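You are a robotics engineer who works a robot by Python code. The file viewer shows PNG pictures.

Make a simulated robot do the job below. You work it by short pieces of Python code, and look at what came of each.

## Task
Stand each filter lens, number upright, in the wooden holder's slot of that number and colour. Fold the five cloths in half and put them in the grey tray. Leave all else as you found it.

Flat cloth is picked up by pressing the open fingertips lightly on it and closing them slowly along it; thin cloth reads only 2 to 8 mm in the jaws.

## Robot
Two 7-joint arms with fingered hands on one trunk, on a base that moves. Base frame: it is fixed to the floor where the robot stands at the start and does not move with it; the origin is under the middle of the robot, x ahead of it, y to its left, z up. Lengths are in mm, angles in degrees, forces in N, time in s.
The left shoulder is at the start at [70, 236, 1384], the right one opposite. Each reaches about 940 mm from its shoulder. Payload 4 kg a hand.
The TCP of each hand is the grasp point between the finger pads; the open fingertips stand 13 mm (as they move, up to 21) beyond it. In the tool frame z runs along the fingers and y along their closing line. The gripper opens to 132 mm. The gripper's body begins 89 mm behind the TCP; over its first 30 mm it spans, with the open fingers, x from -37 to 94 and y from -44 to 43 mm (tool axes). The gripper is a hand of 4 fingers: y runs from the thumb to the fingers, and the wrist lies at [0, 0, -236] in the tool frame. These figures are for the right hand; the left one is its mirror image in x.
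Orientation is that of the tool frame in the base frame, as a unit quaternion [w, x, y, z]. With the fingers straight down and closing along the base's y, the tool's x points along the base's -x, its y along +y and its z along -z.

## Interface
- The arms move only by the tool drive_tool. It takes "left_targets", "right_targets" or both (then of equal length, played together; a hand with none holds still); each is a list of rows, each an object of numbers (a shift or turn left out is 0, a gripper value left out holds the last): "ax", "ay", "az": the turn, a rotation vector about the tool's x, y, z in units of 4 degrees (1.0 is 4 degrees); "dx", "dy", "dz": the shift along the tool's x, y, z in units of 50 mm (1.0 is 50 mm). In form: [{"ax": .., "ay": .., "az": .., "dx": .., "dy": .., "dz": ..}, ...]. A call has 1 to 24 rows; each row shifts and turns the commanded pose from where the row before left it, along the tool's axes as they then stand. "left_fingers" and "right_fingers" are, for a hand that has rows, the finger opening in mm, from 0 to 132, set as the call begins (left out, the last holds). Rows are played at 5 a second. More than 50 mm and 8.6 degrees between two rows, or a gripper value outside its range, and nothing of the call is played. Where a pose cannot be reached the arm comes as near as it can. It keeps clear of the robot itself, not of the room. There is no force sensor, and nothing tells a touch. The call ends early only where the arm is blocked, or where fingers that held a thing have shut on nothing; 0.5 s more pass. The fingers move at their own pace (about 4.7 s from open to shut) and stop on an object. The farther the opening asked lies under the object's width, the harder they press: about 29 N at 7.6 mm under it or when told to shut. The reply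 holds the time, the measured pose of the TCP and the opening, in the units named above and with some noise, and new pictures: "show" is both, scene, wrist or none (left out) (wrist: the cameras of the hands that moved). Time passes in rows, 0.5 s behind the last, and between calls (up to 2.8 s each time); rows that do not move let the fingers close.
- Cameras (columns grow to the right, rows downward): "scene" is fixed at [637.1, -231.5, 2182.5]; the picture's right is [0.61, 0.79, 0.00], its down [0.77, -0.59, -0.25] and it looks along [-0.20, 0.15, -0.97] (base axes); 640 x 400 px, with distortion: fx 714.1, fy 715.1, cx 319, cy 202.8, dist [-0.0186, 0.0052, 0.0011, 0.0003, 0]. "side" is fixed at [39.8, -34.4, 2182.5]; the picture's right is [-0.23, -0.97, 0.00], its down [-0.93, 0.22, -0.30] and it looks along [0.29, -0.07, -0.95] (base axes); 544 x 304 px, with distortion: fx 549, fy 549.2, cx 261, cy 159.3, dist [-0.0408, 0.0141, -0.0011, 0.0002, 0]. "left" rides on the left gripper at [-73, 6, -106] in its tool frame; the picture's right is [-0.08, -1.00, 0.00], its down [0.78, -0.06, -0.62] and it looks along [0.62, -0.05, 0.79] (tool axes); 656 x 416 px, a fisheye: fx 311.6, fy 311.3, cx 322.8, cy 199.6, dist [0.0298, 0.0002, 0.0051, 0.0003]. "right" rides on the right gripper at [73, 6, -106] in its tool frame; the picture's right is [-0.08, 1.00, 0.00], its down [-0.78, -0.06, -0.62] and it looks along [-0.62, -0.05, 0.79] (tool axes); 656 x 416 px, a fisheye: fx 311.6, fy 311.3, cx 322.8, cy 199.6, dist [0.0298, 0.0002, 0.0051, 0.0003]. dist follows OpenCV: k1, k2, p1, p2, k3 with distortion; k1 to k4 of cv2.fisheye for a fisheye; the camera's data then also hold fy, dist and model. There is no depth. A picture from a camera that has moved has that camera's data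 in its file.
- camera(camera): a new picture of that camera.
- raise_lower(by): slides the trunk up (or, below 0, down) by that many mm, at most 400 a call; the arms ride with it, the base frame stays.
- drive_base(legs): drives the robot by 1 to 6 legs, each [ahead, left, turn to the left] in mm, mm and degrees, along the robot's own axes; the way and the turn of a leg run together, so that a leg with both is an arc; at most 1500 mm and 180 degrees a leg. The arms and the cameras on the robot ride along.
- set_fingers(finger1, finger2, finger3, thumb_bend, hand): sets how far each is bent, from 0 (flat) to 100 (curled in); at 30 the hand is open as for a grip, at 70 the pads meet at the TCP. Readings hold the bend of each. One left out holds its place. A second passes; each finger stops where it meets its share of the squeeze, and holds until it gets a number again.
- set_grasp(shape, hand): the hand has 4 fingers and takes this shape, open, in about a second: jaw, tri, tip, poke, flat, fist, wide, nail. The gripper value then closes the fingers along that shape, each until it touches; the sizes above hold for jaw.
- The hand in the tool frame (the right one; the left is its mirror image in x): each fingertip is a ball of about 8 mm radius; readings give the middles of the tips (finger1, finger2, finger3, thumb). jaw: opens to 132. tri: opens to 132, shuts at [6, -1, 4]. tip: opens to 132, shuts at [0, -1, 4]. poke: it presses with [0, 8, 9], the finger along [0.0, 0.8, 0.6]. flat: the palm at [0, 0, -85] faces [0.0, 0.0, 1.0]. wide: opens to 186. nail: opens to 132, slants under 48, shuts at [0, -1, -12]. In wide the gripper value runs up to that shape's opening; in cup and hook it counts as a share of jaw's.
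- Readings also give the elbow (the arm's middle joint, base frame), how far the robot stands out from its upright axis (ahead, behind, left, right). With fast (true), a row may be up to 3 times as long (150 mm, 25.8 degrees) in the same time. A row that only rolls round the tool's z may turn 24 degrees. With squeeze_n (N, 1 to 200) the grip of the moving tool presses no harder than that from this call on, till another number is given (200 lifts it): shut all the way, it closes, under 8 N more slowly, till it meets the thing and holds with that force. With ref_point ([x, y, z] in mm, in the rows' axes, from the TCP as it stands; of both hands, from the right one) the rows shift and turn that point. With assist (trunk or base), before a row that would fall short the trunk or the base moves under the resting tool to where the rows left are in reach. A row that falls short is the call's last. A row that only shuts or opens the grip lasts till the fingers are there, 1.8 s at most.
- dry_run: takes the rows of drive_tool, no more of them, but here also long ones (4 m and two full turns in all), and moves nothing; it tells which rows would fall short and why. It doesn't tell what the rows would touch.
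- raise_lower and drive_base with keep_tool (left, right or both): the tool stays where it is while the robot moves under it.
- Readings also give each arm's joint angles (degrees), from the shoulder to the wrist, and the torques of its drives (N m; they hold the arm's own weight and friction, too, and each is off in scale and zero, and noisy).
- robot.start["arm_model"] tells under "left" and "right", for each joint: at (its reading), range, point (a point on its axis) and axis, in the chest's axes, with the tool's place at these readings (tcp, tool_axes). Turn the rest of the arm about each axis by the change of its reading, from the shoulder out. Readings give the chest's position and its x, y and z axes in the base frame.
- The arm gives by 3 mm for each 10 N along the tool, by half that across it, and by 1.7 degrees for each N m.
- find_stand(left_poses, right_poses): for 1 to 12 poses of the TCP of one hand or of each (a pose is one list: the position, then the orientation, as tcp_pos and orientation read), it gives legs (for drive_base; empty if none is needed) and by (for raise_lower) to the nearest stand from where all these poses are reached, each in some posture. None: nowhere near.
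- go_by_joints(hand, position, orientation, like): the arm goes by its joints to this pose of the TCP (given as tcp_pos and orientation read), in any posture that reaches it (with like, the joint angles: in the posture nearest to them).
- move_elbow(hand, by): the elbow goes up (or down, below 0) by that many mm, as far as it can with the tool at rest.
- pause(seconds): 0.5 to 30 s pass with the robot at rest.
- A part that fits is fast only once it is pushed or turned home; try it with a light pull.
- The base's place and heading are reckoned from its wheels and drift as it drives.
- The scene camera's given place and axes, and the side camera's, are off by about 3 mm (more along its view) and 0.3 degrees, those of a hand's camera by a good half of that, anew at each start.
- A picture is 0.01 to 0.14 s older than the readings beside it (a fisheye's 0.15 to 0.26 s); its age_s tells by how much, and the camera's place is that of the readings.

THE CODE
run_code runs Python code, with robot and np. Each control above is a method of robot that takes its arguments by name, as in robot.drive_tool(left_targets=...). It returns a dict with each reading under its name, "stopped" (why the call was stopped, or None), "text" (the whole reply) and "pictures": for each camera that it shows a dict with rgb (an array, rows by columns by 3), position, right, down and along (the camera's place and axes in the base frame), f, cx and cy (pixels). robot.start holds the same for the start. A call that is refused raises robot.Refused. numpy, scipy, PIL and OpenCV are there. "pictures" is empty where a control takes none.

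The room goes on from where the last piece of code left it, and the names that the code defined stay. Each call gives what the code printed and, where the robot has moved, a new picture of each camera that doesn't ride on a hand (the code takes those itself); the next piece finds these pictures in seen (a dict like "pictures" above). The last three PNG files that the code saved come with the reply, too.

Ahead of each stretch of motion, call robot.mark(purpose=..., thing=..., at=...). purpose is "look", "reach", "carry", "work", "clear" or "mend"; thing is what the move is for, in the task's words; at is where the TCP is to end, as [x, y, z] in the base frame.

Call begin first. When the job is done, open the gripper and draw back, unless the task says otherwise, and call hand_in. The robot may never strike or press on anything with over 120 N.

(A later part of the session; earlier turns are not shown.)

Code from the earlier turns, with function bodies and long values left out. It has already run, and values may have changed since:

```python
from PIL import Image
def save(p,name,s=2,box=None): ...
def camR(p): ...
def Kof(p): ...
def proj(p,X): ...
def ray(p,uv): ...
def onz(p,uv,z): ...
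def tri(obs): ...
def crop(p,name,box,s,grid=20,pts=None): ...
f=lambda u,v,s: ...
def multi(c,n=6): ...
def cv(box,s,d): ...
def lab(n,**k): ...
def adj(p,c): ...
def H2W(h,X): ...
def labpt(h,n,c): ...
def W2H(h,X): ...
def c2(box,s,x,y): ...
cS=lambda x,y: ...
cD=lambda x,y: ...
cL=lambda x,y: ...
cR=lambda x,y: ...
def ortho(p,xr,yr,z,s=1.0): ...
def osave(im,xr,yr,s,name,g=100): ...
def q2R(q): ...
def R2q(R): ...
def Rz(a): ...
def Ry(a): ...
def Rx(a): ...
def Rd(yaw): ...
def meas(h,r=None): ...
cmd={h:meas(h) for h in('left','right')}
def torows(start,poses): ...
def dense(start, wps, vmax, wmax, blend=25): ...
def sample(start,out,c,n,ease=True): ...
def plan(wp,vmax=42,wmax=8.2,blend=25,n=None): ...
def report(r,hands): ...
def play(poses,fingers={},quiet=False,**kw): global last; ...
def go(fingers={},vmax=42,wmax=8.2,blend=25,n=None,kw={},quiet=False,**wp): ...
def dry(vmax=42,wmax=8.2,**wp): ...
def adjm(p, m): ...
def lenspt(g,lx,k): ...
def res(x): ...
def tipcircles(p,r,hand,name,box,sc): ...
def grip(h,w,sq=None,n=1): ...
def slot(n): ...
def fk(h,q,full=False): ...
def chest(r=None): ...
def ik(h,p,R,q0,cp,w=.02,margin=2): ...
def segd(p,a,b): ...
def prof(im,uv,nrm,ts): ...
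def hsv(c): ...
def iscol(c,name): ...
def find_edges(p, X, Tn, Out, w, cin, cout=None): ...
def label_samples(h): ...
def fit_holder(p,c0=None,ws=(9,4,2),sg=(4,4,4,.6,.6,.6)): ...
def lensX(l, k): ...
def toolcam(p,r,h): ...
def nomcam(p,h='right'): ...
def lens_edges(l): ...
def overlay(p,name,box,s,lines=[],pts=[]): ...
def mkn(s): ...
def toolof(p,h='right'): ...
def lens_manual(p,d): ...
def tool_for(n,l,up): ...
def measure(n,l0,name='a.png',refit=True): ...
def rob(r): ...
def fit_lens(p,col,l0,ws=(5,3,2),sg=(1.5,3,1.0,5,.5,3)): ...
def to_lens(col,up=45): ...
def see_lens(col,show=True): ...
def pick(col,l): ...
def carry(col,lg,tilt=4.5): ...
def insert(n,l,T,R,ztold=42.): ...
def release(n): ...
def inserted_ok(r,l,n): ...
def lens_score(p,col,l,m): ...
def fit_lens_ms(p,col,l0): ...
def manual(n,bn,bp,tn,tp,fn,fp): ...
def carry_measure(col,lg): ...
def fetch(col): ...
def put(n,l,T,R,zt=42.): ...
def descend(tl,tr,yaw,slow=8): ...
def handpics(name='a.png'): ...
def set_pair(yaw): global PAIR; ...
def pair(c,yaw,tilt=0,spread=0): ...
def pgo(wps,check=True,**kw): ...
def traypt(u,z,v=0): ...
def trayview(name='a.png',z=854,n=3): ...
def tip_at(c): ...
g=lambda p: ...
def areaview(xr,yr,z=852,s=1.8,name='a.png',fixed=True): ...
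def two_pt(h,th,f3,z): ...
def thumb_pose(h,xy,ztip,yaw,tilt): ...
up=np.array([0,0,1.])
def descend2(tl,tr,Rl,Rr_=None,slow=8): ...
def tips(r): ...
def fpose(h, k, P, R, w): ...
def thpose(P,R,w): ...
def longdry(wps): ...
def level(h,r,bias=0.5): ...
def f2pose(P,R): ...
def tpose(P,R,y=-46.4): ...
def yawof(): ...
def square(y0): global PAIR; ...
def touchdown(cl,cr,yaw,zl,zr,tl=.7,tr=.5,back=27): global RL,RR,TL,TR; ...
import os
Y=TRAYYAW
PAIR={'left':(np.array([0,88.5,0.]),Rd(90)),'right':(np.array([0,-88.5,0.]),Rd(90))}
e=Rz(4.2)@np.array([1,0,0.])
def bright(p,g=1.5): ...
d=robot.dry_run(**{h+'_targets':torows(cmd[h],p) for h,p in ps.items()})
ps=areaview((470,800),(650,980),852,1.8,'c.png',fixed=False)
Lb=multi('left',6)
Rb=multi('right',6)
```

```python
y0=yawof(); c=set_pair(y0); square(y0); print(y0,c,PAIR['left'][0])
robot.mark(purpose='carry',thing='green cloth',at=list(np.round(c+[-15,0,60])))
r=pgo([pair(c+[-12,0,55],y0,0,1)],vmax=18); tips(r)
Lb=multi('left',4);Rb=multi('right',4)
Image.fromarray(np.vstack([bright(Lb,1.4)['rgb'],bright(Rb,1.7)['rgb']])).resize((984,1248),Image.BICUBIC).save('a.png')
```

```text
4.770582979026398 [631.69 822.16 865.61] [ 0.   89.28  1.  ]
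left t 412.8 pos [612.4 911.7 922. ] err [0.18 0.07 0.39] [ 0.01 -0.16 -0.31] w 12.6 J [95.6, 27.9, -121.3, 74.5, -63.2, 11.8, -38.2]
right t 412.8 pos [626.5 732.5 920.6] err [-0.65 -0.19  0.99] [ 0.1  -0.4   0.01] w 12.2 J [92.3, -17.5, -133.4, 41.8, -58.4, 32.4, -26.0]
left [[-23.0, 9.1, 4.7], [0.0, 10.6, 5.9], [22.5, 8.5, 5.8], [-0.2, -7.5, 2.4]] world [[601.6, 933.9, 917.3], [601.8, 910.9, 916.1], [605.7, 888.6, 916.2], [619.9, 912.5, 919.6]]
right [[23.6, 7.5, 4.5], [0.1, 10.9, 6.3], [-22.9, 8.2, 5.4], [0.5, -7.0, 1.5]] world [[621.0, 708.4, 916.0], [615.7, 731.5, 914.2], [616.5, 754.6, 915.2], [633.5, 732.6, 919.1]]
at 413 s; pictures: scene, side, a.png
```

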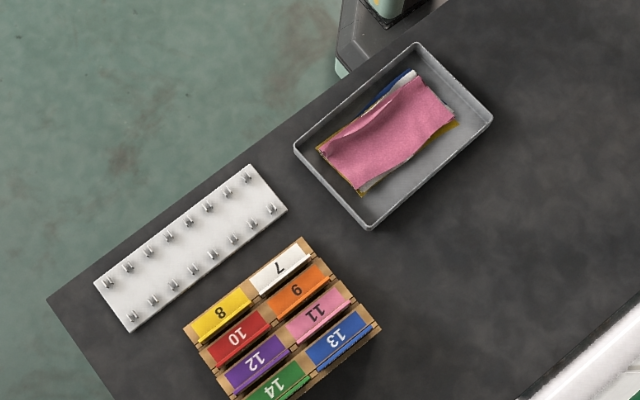

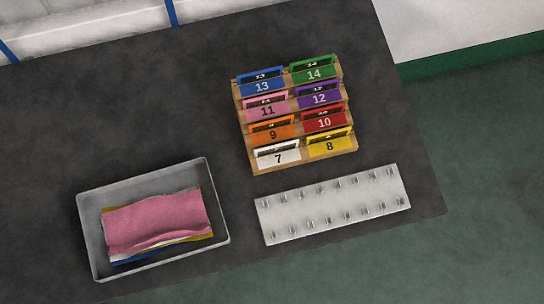

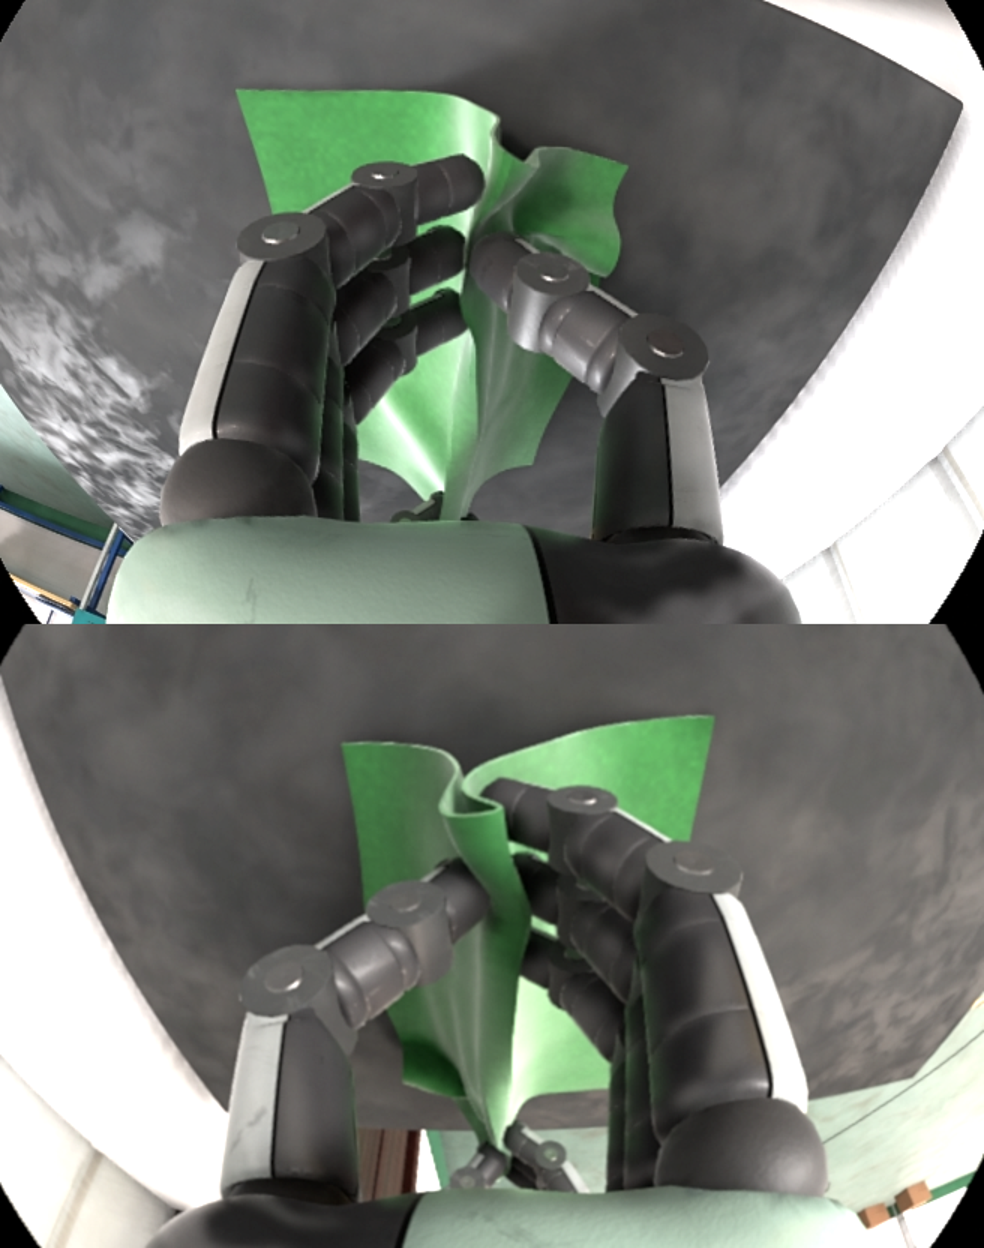

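```python
robot.mark(purpose='carry',thing='green cloth',at=[520,800,1020])
r=pgo([pair(c+[-22,0,135],y0,0,2),pair(np.array([540,805,1022.]),Y,0,2)],vmax=28,blend=25); tips(r)
Lb=multi('left',4);Rb=multi('right',4)
Image.fromarray(np.vstack([bright(Lb,1.4)['rgb'],bright(Rb,1.7)['rgb']])).resize((984,1248),Image.BICUBIC).save('a.png')
crop(bright(Lb),'b.png',(260,20,420,200),5); crop(bright(Rb,1.8),'c.png',(230,20,390,200),5)
```

```text
left t 415.5 pos [ 534.6  895.4 1023.1] err [0.43 0.31 0.1 ] [-0.17  0.16  0.11] w 12.6 J [108.0, 37.8, -116.5, 100.5, -72.5, 11.1, -25.9]
right t 415.5 pos [ 545.8  714.  1021.9] err [-0.03 -0.91  0.9 ] [ 0.01 -0.16 -0.21] w 12.2 J [104.9, -0.8, -113.5, 78.4, -69.5, 18.9, -13.1]
left [[-23.0, 9.1, 4.7], [0.0, 10.6, 5.9], [22.5, 8.5, 5.8], [-0.2, -7.5, 2.4]] world [[524.0, 917.7, 1018.4], [524.0, 894.7, 1017.2], [527.6, 872.4, 1017.4], [542.1, 896.1, 1020.7]]
right [[23.6, 7.5, 4.5], [0.1, 10.9, 6.3], [-22.9, 8.2, 5.4], [0.5, -7.0, 1.5]] world [[539.8, 690.0, 1017.4], [534.9, 713.2, 1015.6], [536.2, 736.4, 1016.5], [552.8, 713.9, 1020.4]]
at 416 s; pictures: scene, side, a.png, b.png, c.png
```

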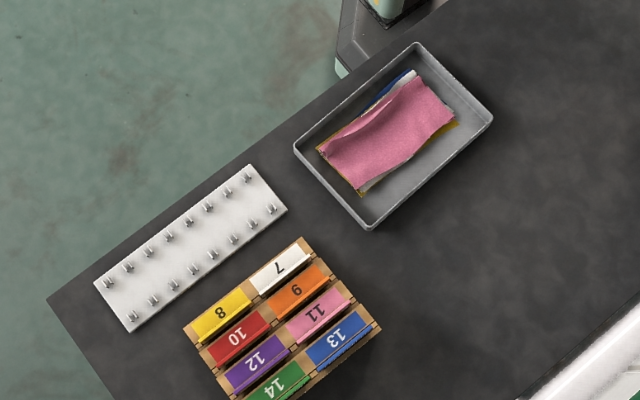

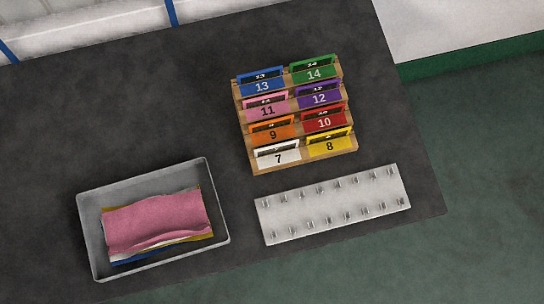

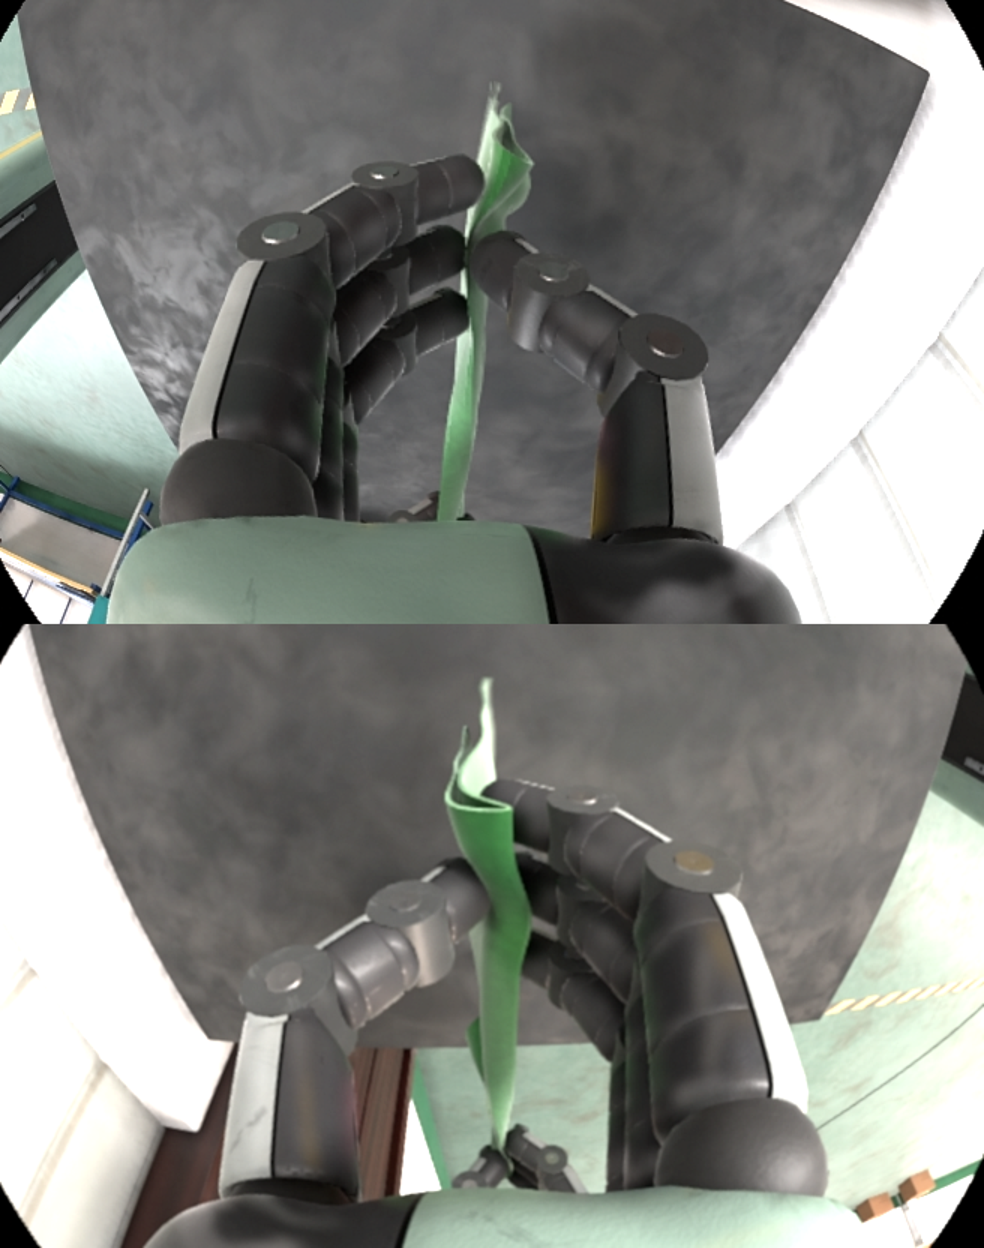

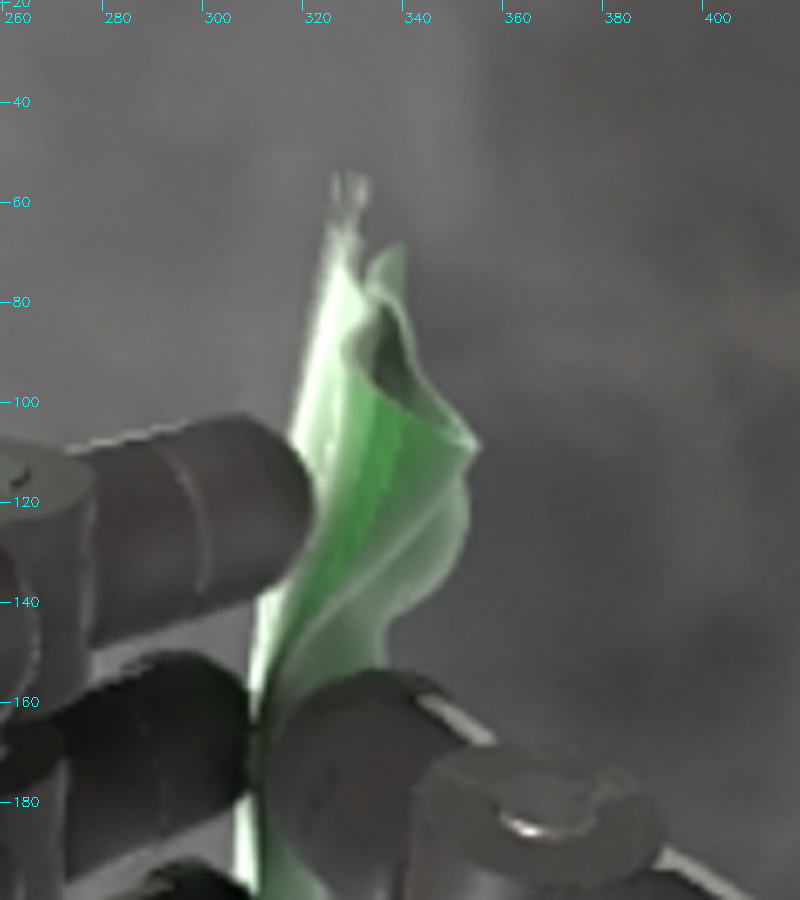

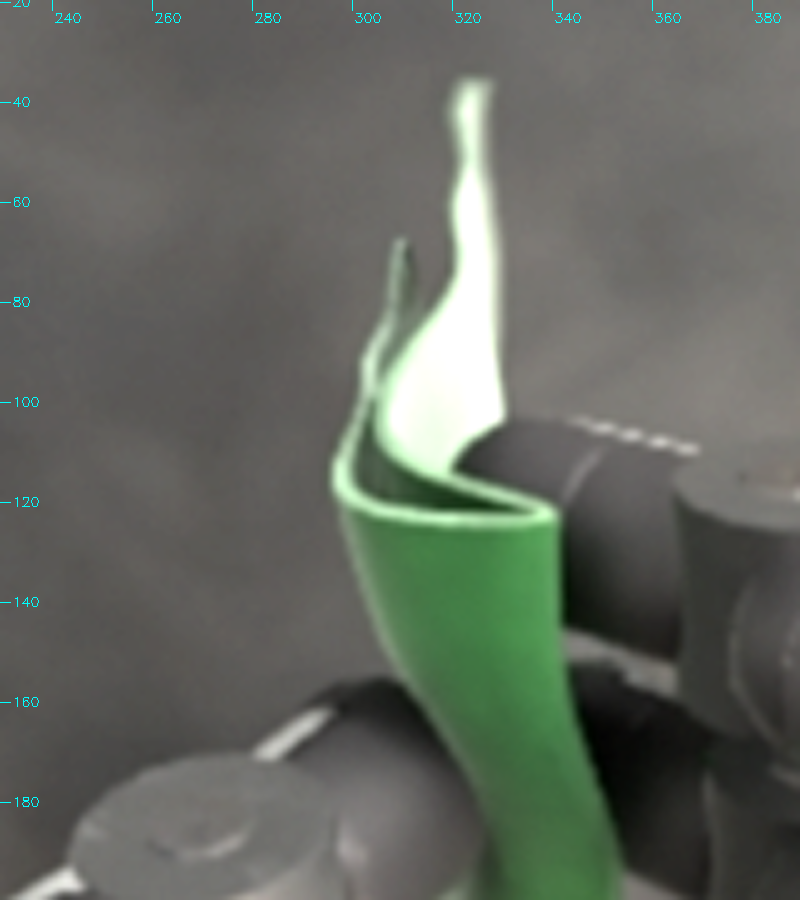

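```python
robot.mark(purpose='carry',thing='green cloth',at=list(np.round(traypt(0,1020))))
r=robot.drive_base(legs=[[-55,-278,0]]); last=r
for h in cmd: cmd[h]=meas(h)
print(r['robot x, y, heading'], r['stopped'], r['chest position']); report(r,['left','right'])
Lb=multi('left',4);Rb=multi('right',4)
Image.fromarray(np.vstack([bright(Lb,1.4)['rgb'],bright(Rb,1.7)['rgb']])).resize((984,1248),Image.BICUBIC).save('a.png')
crop(bright(Lb),'b.png',(260,20,420,200),5); crop(bright(Rb,1.8),'c.png',(230,230,390,380),5)
```

```text
[-50.8, 390.9, 1.0] None [-49.1, 391.8, 1339.4]
left t 418.4 pos [ 482.3  620.5 1023.9] err [0. 0. 0.] [0. 0. 0.] w 12.6 J [108.0, 37.7, -116.5, 100.5, -72.5, 11.1, -25.9]
right t 418.4 pos [ 493.   439.6 1021.7] err [0. 0. 0.] [0. 0. 0.] w 12.2 J [104.9, -0.7, -113.5, 78.5, -69.4, 18.8, -13.0]
at 419 s; pictures: scene, side, a.png, b.png, c.png
```

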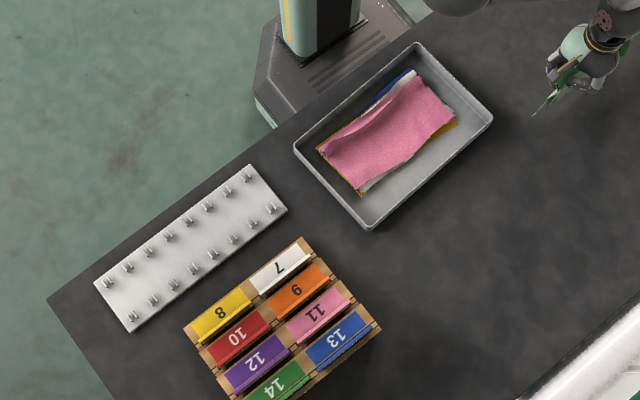

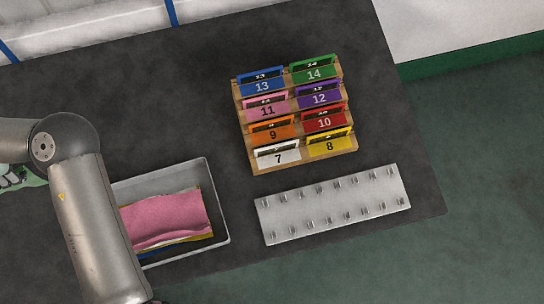

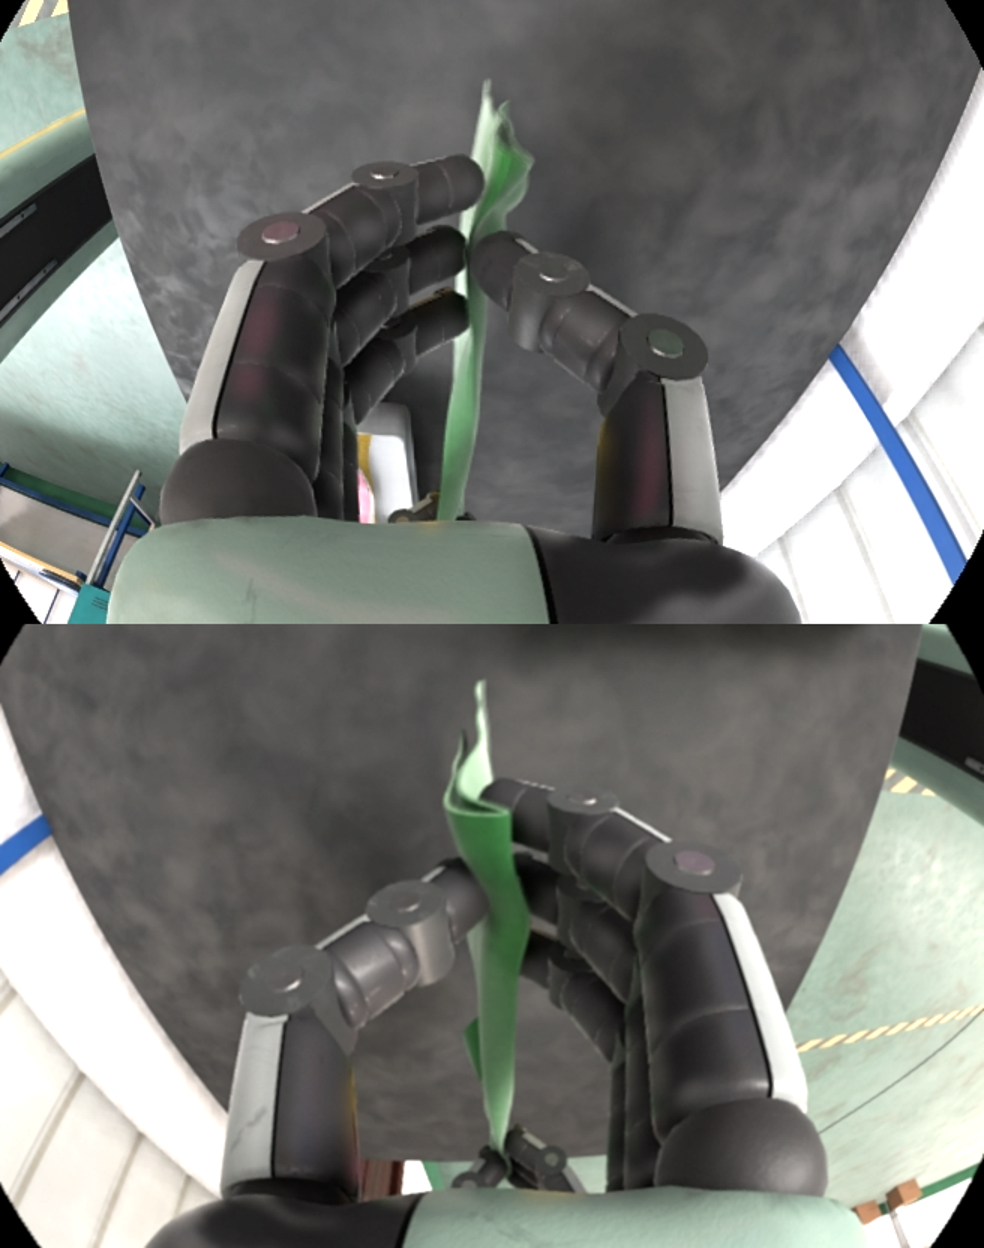

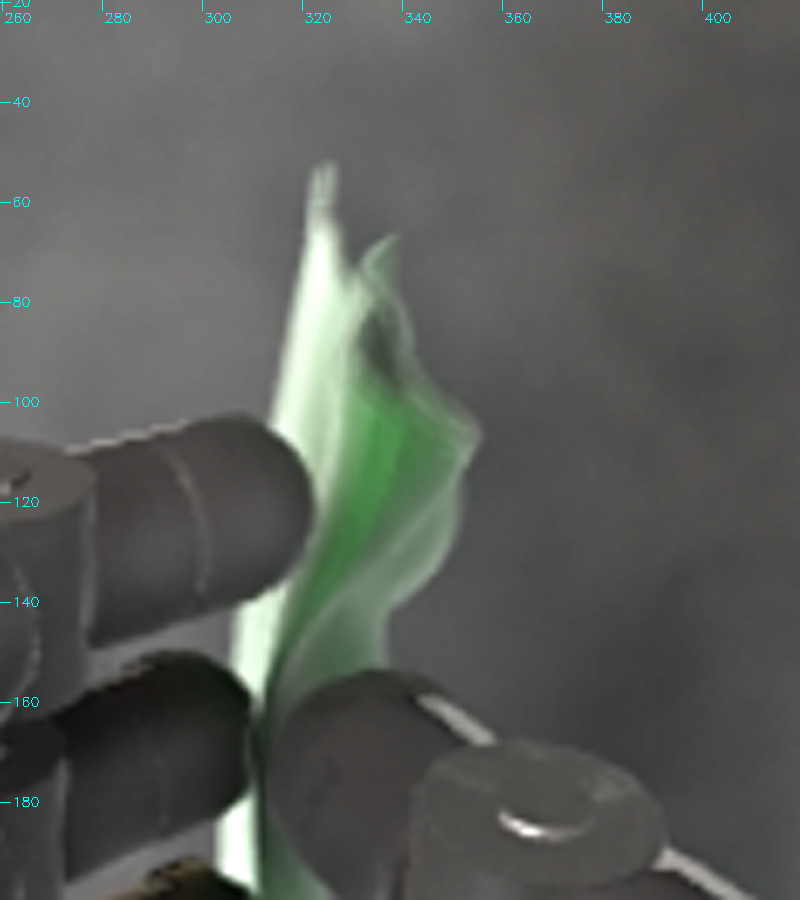

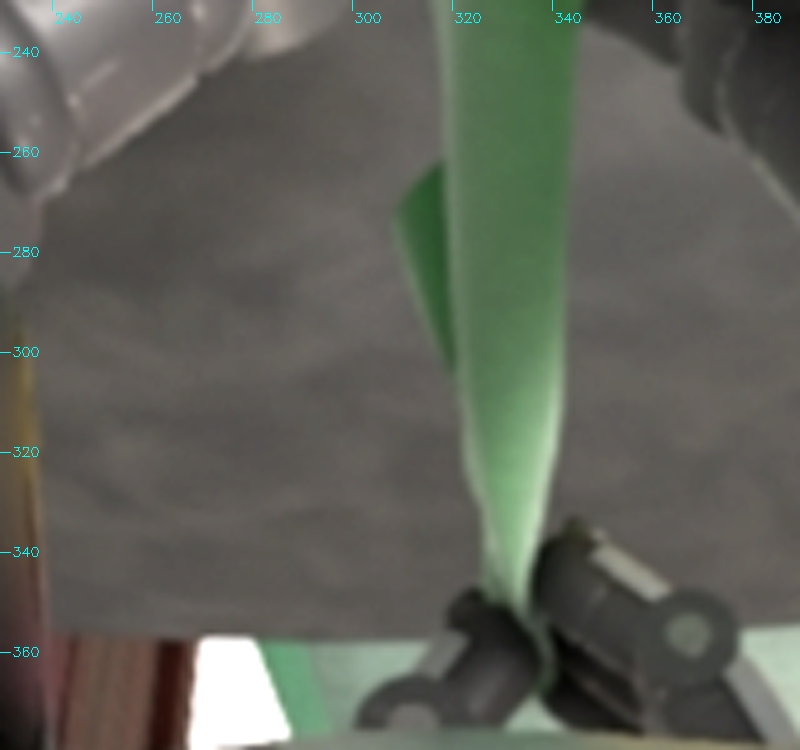

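```python
r=pgo([pair(traypt(72,1018),Y,0,2)],vmax=36); tips(r)
Lb,Rb,Sn=trayview('a.png',z=889)
Sn=multi('scene',6); Sd=multi('side',8)
crop(bright(Sn,1.3),'t1.png',(340,80,520,220),6); crop(bright(Sd,1.3),'t2.png',(60,140,240,260),6)
Image.fromarray(np.vstack([np.array(Image.open('t1.png')),np.array(Image.open('t2.png'))])).save('b.png'); os.remove('t1.png'); os.remove('t2.png')
handpics('c.png');
```

```text
left t 423.7 pos [ 418.4  251.4 1018.3] err [ 0.38 -1.34 -0.7 ] [-0.08  0.08  0.11] w 12.6 J [103.0, -13.5, -107.7, 77.0, -72.2, 16.8, 4.3]
right t 423.7 pos [ 430.    72.4 1016.8] err [ 0.32 -0.16 -0.2 ] [-0.24 -0.09 -0.21] w 12.2 J [117.0, 54.6, -127.6, 112.8, -70.5, 7.9, -38.2]
left [[-23.0, 9.1, 4.7], [0.0, 10.6, 5.9], [22.5, 8.5, 5.8], [-0.2, -7.5, 2.4]] world [[407.8, 273.7, 1013.6], [407.8, 250.7, 1012.4], [411.4, 228.4, 1012.5], [425.9, 252.1, 1015.9]]
right [[23.6, 7.5, 4.5], [0.1, 10.9, 6.3], [-22.9, 8.2, 5.4], [0.5, -7.0, 1.5]] world [[424.0, 48.4, 1012.4], [419.1, 71.6, 1010.5], [420.4, 94.7, 1011.3], [437.0, 72.3, 1015.3]]
at 424 s; pictures: scene, side, a.png, b.png, c.png
```

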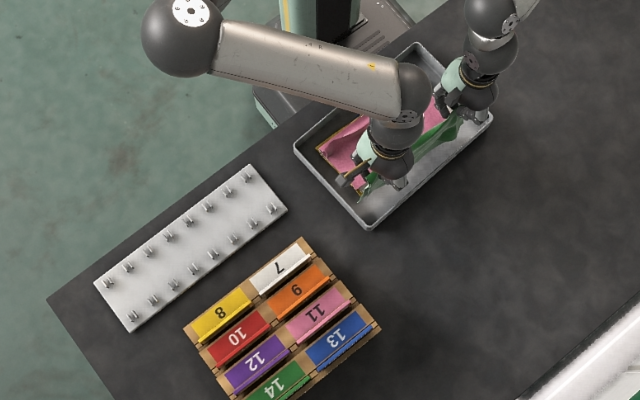

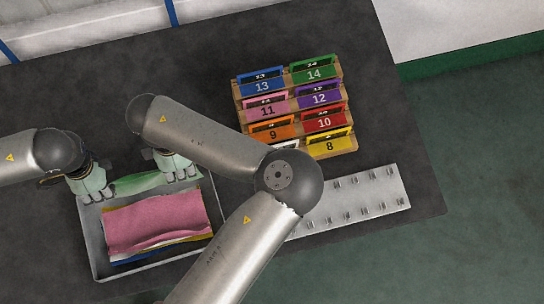

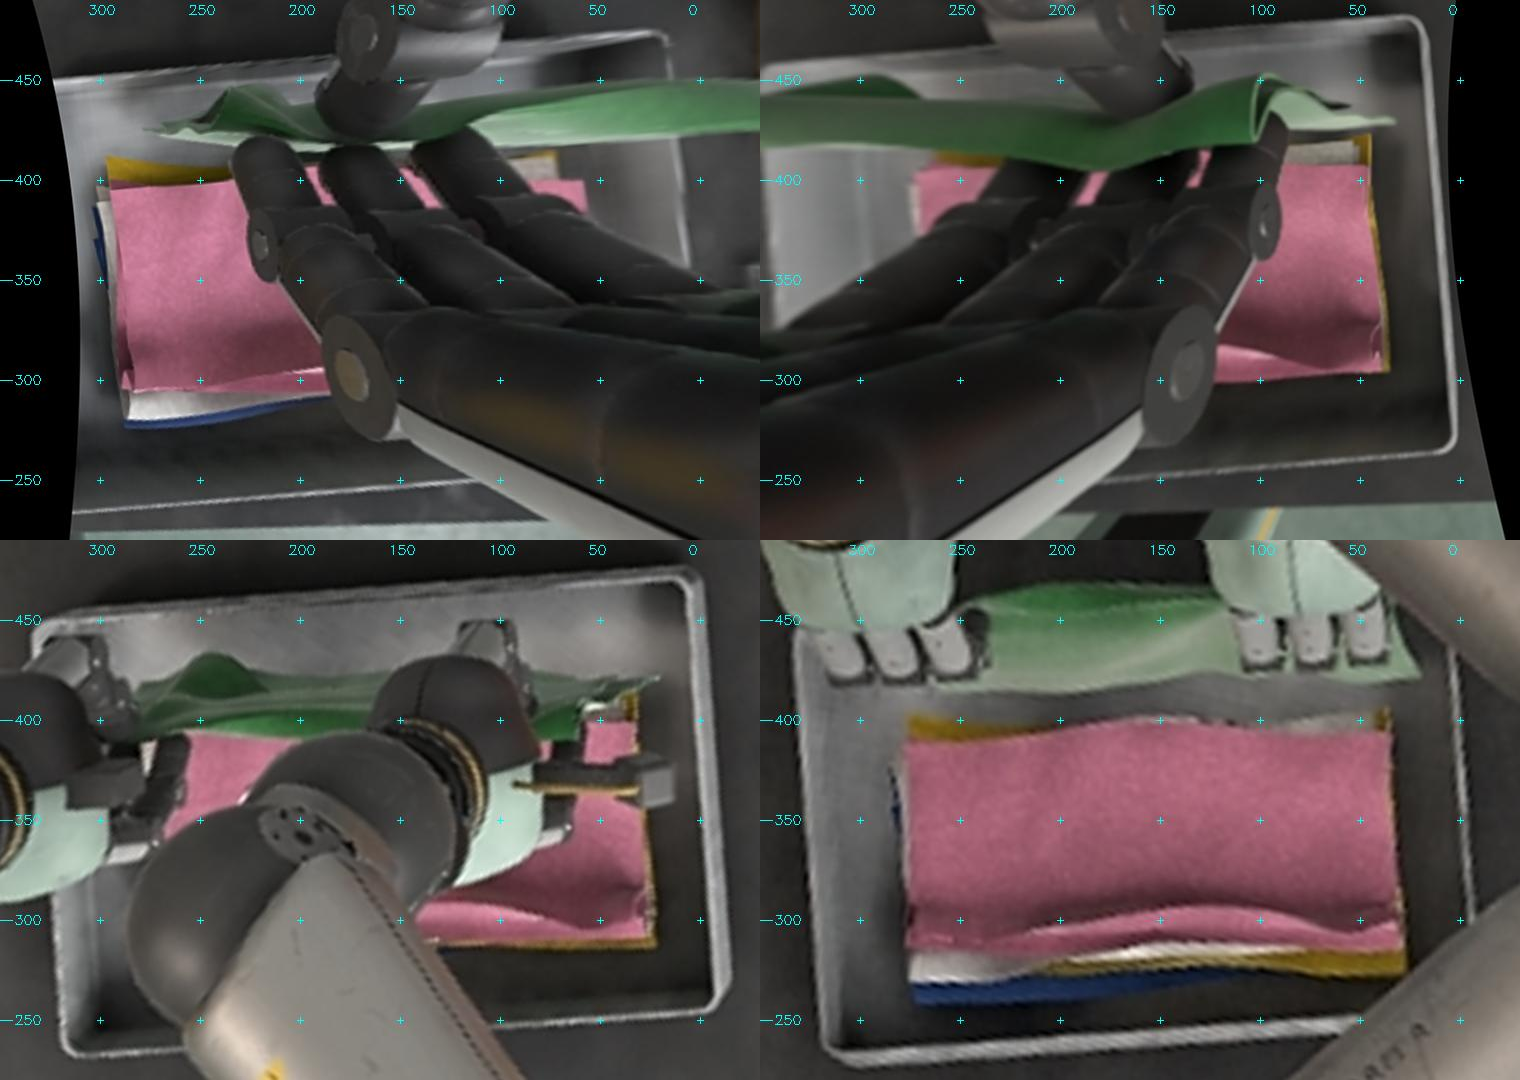

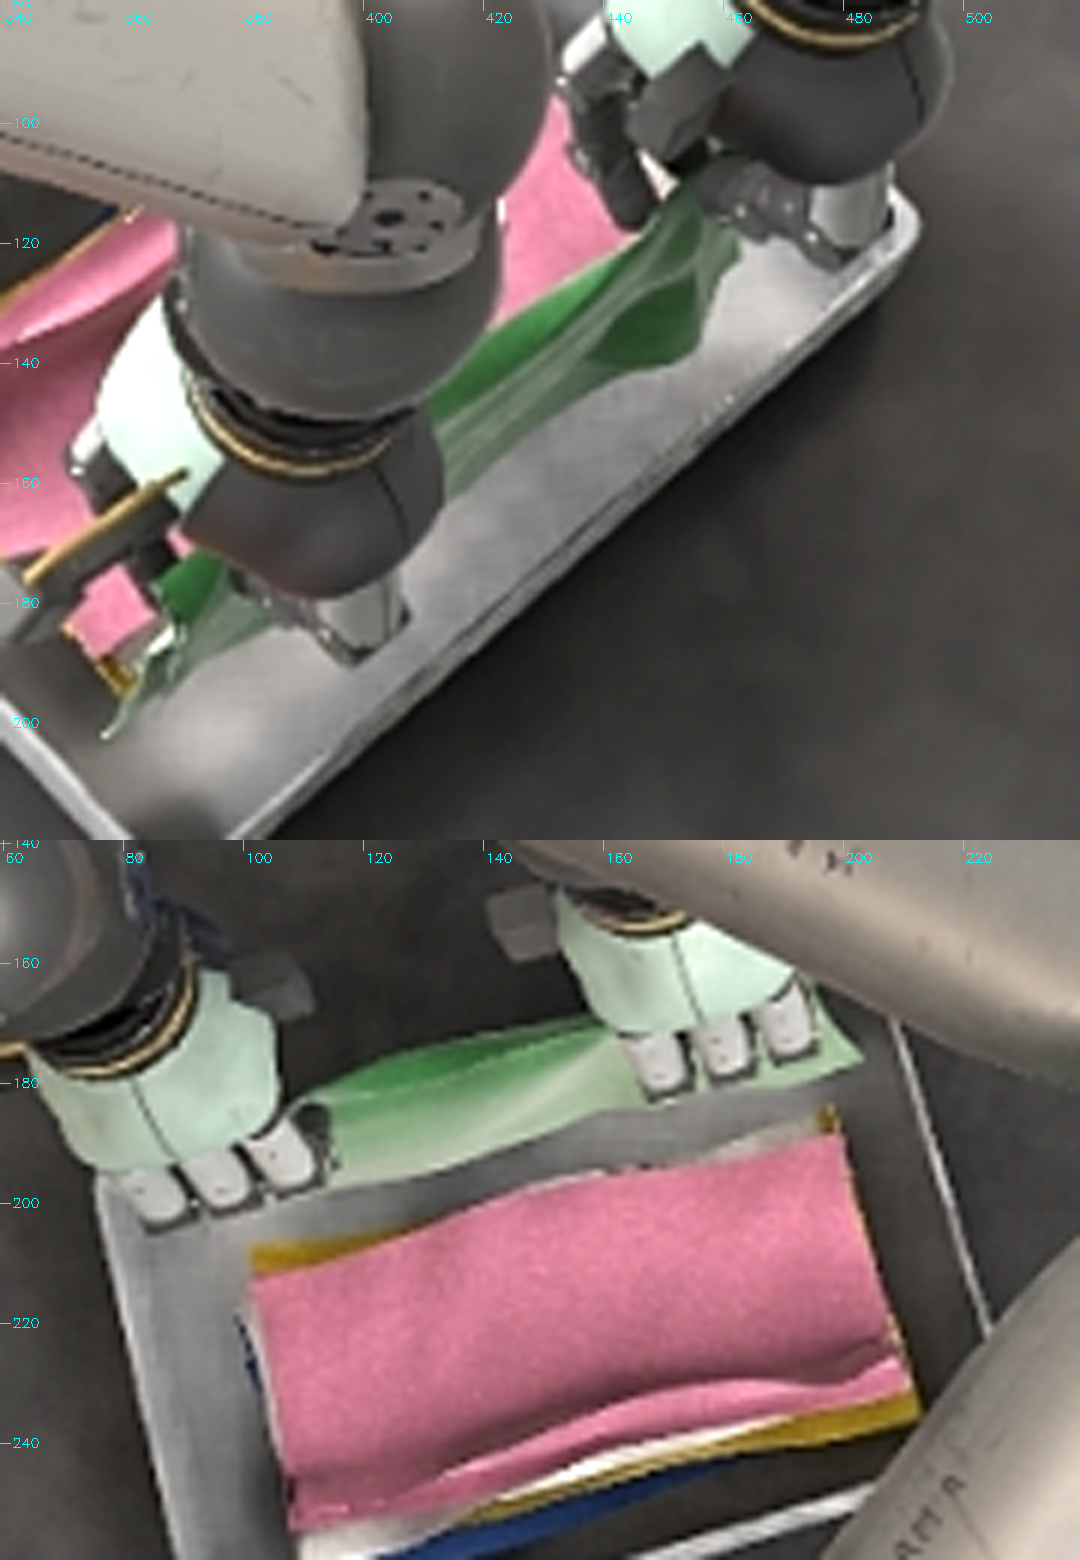

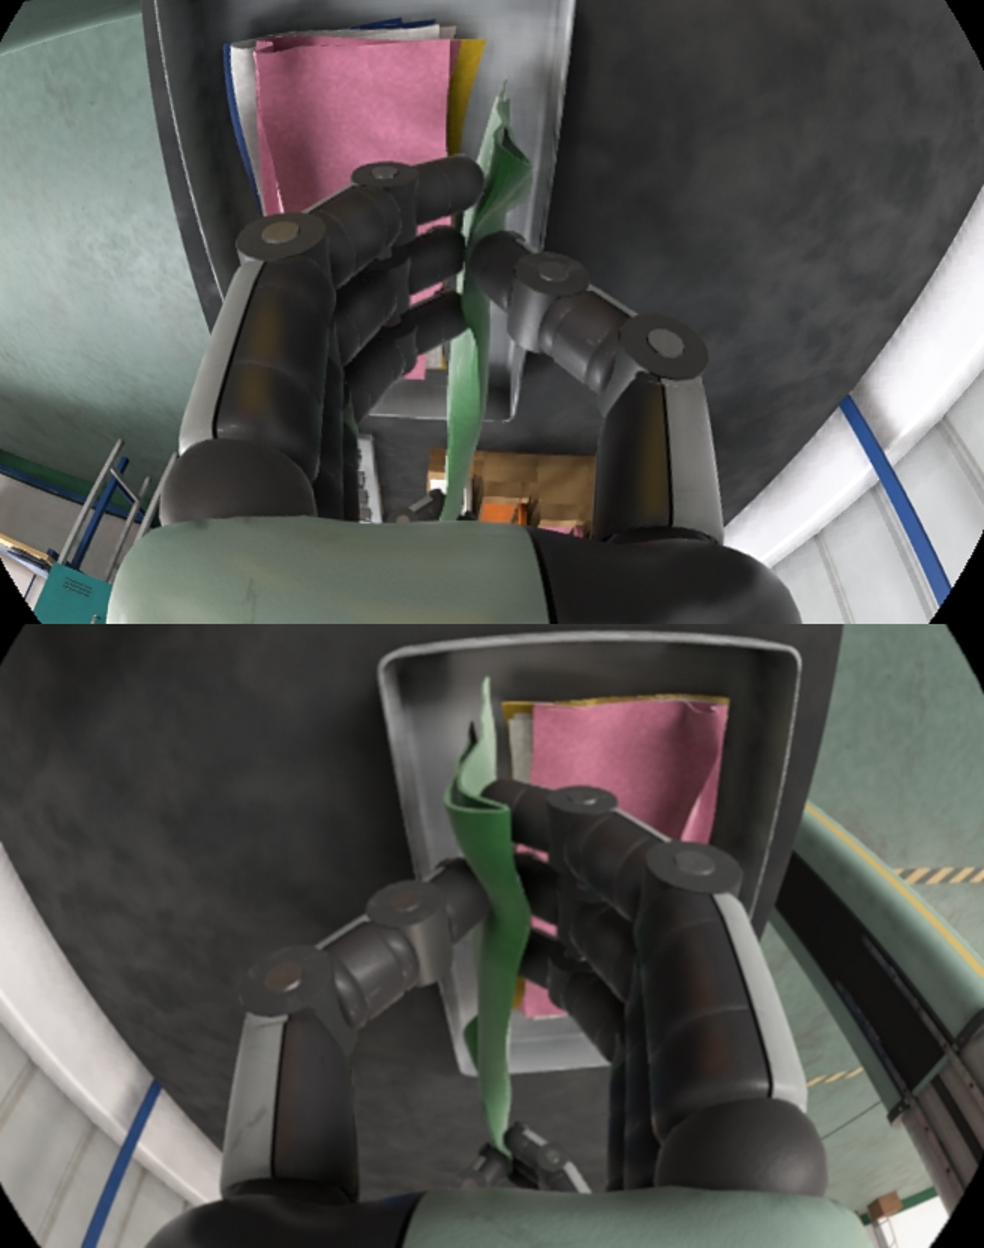

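```python
toff=np.array([5.,1.])
robot.mark(purpose='carry',thing='green cloth',at=list(np.round(traypt(-40,904,4))))
r=pgo([pair(traypt(70,990,4),Y,0,3),pair(traypt(32,961,4),Y,-4,3),pair(traypt(-10,927,4),Y,-7,3),pair(traypt(-40,904,4),Y,-5,3)],vmax=16,blend=15); tips(r)
Lb,Rb,Sn=trayview('a.png',z=878); handpics('b.png');
```

```text
left t 427.7 pos [311.1 255.8 904.4] err [ 1.13  0.3  -0.6 ] [-0.09 -0.11  0.19] w 12.6 J [91.8, -16.7, -114.2, 93.7, -67.1, -4.8, 23.2]
right t 427.7 pos [322.8  74.9 903.1] err [1.12 0.58 0.1 ] [0.24 0.06 0.04] w 12.2 J [94.1, 68.8, -122.4, 128.4, -62.5, -20.0, -38.4]
left [[-23.0, 9.1, 4.7], [0.0, 10.6, 5.9], [22.5, 8.5, 5.8], [-0.2, -7.5, 2.4]] world [[300.9, 278.2, 898.9], [301.1, 255.1, 897.6], [304.7, 232.8, 897.9], [318.8, 256.5, 902.7]]
right [[23.6, 7.5, 4.5], [0.1, 10.9, 6.3], [-22.9, 8.2, 5.4], [0.5, -7.0, 1.5]] world [[317.3, 50.9, 897.9], [312.5, 74.2, 895.9], [313.6, 97.3, 897.1], [329.9, 74.9, 902.2]]
at 428 s; pictures: scene, side, a.png, b.png
```

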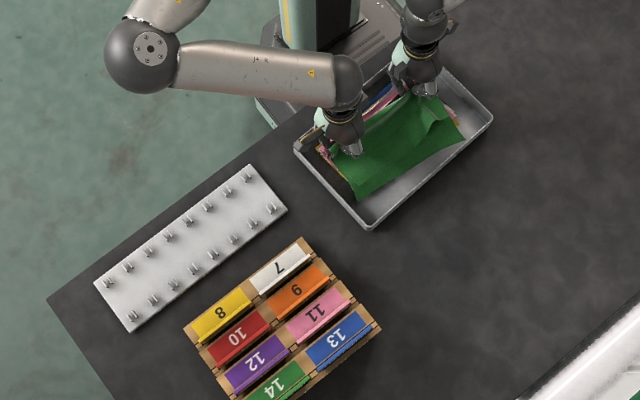

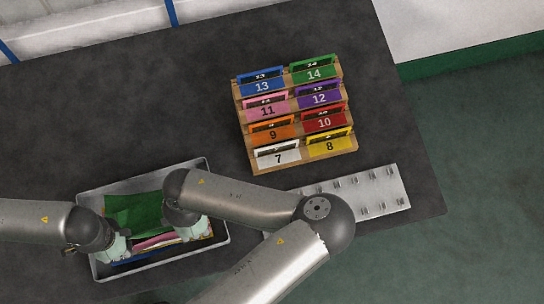

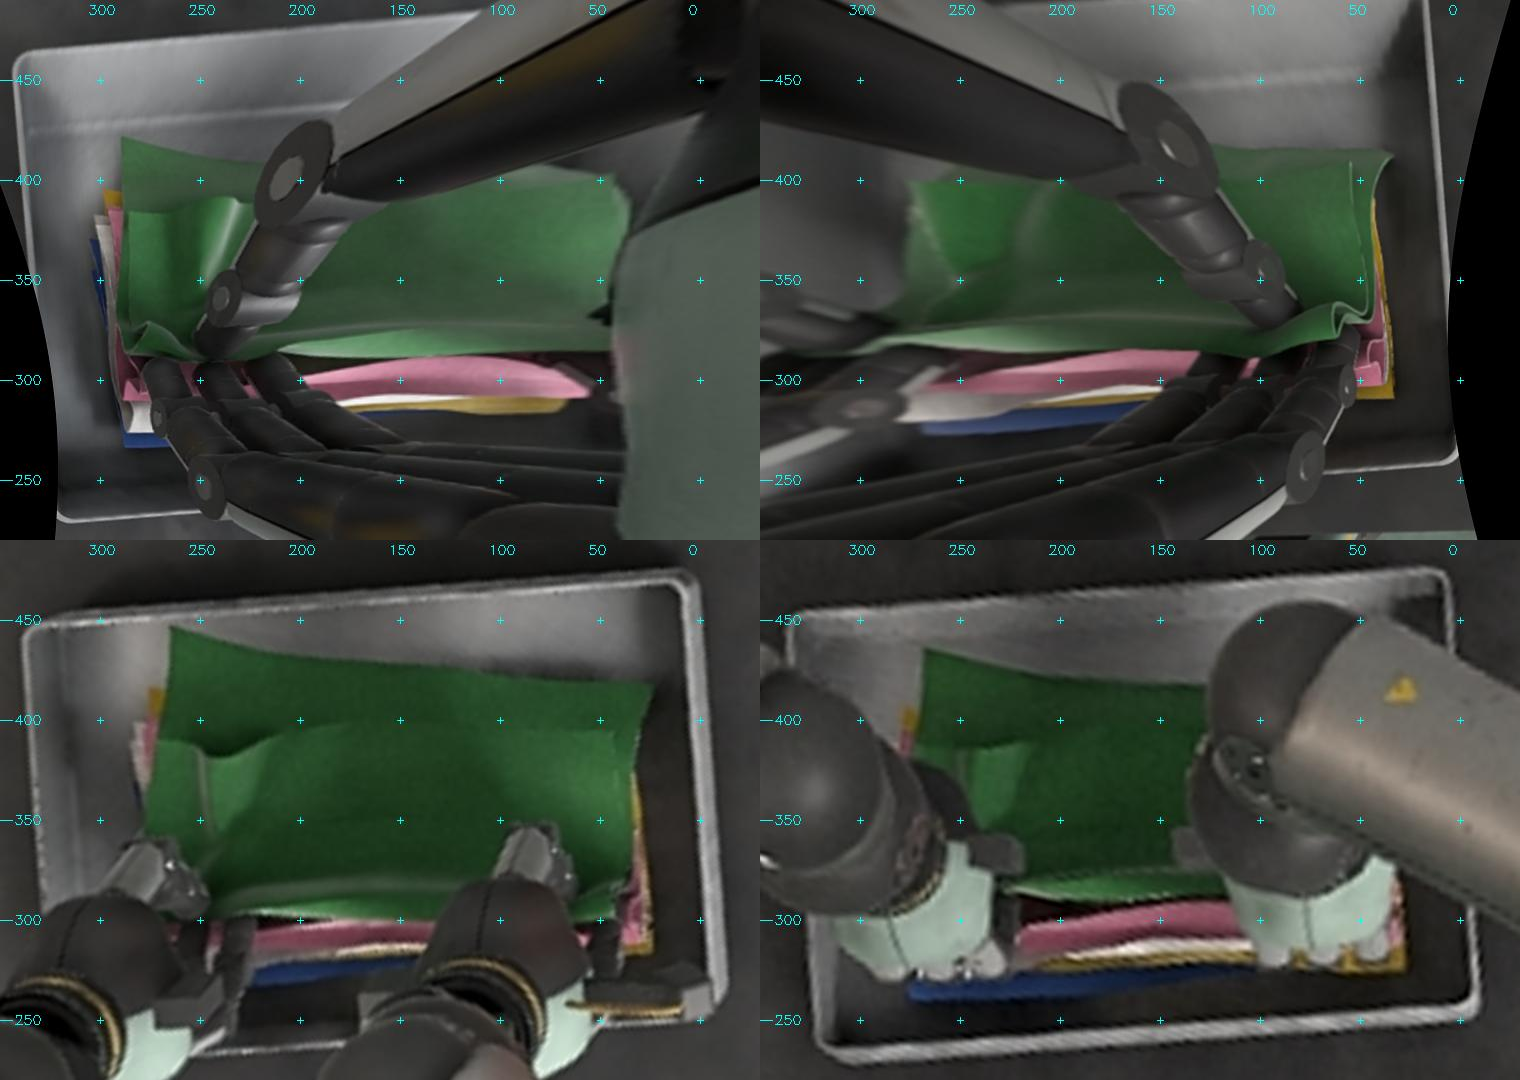

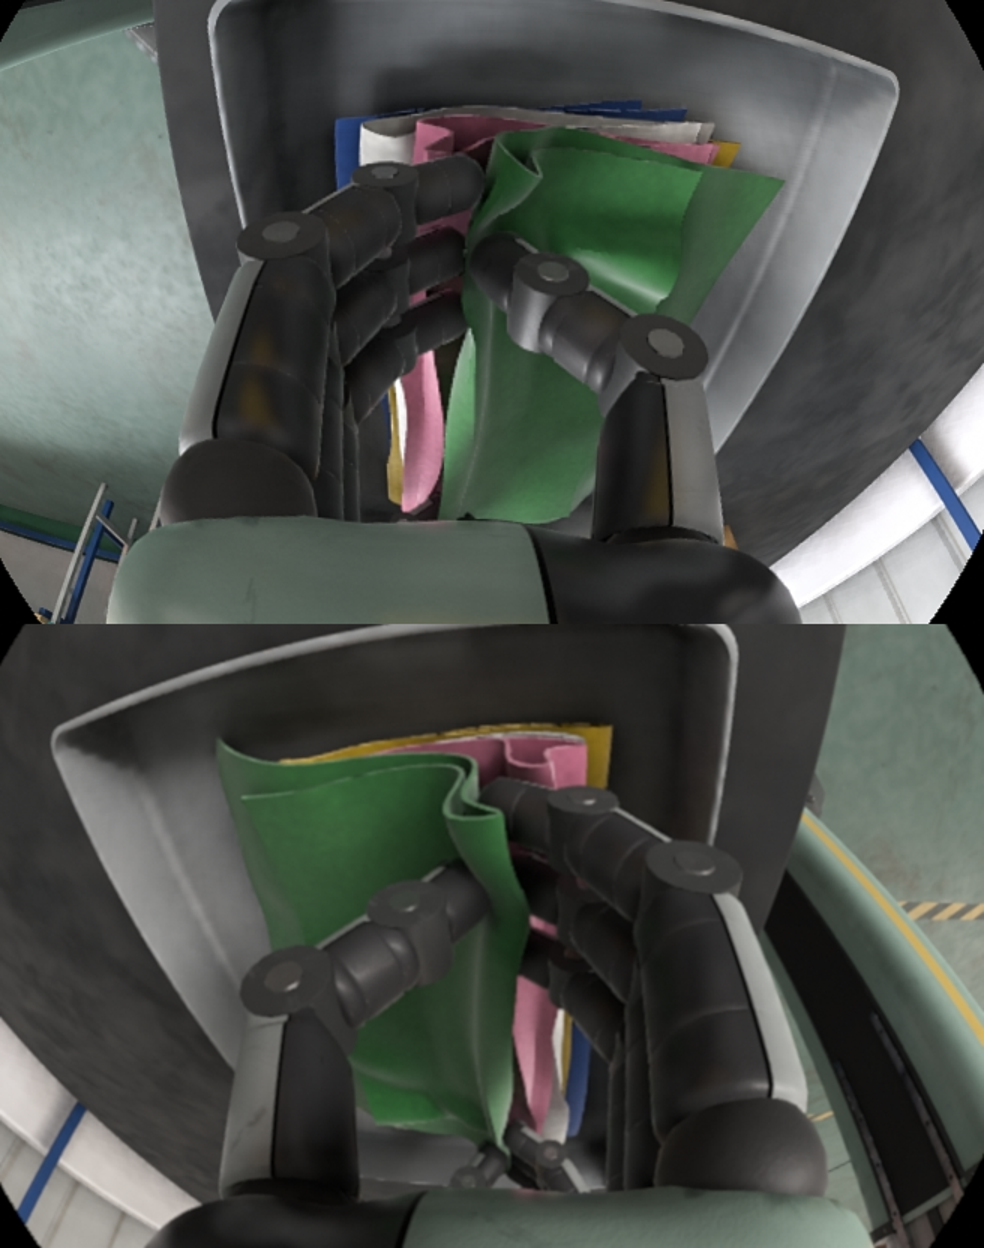

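```python
robot.mark(purpose='carry',thing='green cloth',at=list(np.round(traypt(-59,905,5))))
r=pgo([pair(traypt(-59,905,5),Y+6.3,-2,3)],vmax=10); tips(r)
Lb,Rb,Sn=trayview('a.png',z=878); handpics('b.png');
```

```text
left t 429.4 pos [281.6 253.6 905.6] err [ 0.56 -0.48 -0.4 ] [ 0.09 -0.19 -0.02] w 12.6 J [90.0, -16.7, -112.1, 95.4, -69.1, -4.1, 31.0]
right t 429.4 pos [313.6  76.6 903.5] err [ 1.04  1.32 -0.5 ] [0.14 0.06 0.23] w 12.2 J [94.4, 67.6, -122.3, 128.0, -64.6, -17.2, -43.3]
left [[-23.0, 9.1, 4.7], [0.0, 10.6, 5.9], [22.5, 8.5, 5.8], [-0.2, -7.5, 2.4]] world [[268.8, 274.7, 900.6], [271.4, 251.8, 899.3], [277.4, 230.0, 899.5], [289.0, 255.1, 903.5]]
right [[23.6, 7.5, 4.5], [0.1, 10.9, 6.3], [-22.9, 8.2, 5.4], [0.5, -7.0, 1.5]] world [[310.6, 52.1, 898.7], [303.1, 74.6, 896.8], [301.6, 97.7, 897.9], [320.6, 77.4, 902.2]]
at 429 s; pictures: scene, side, a.png, b.png
```

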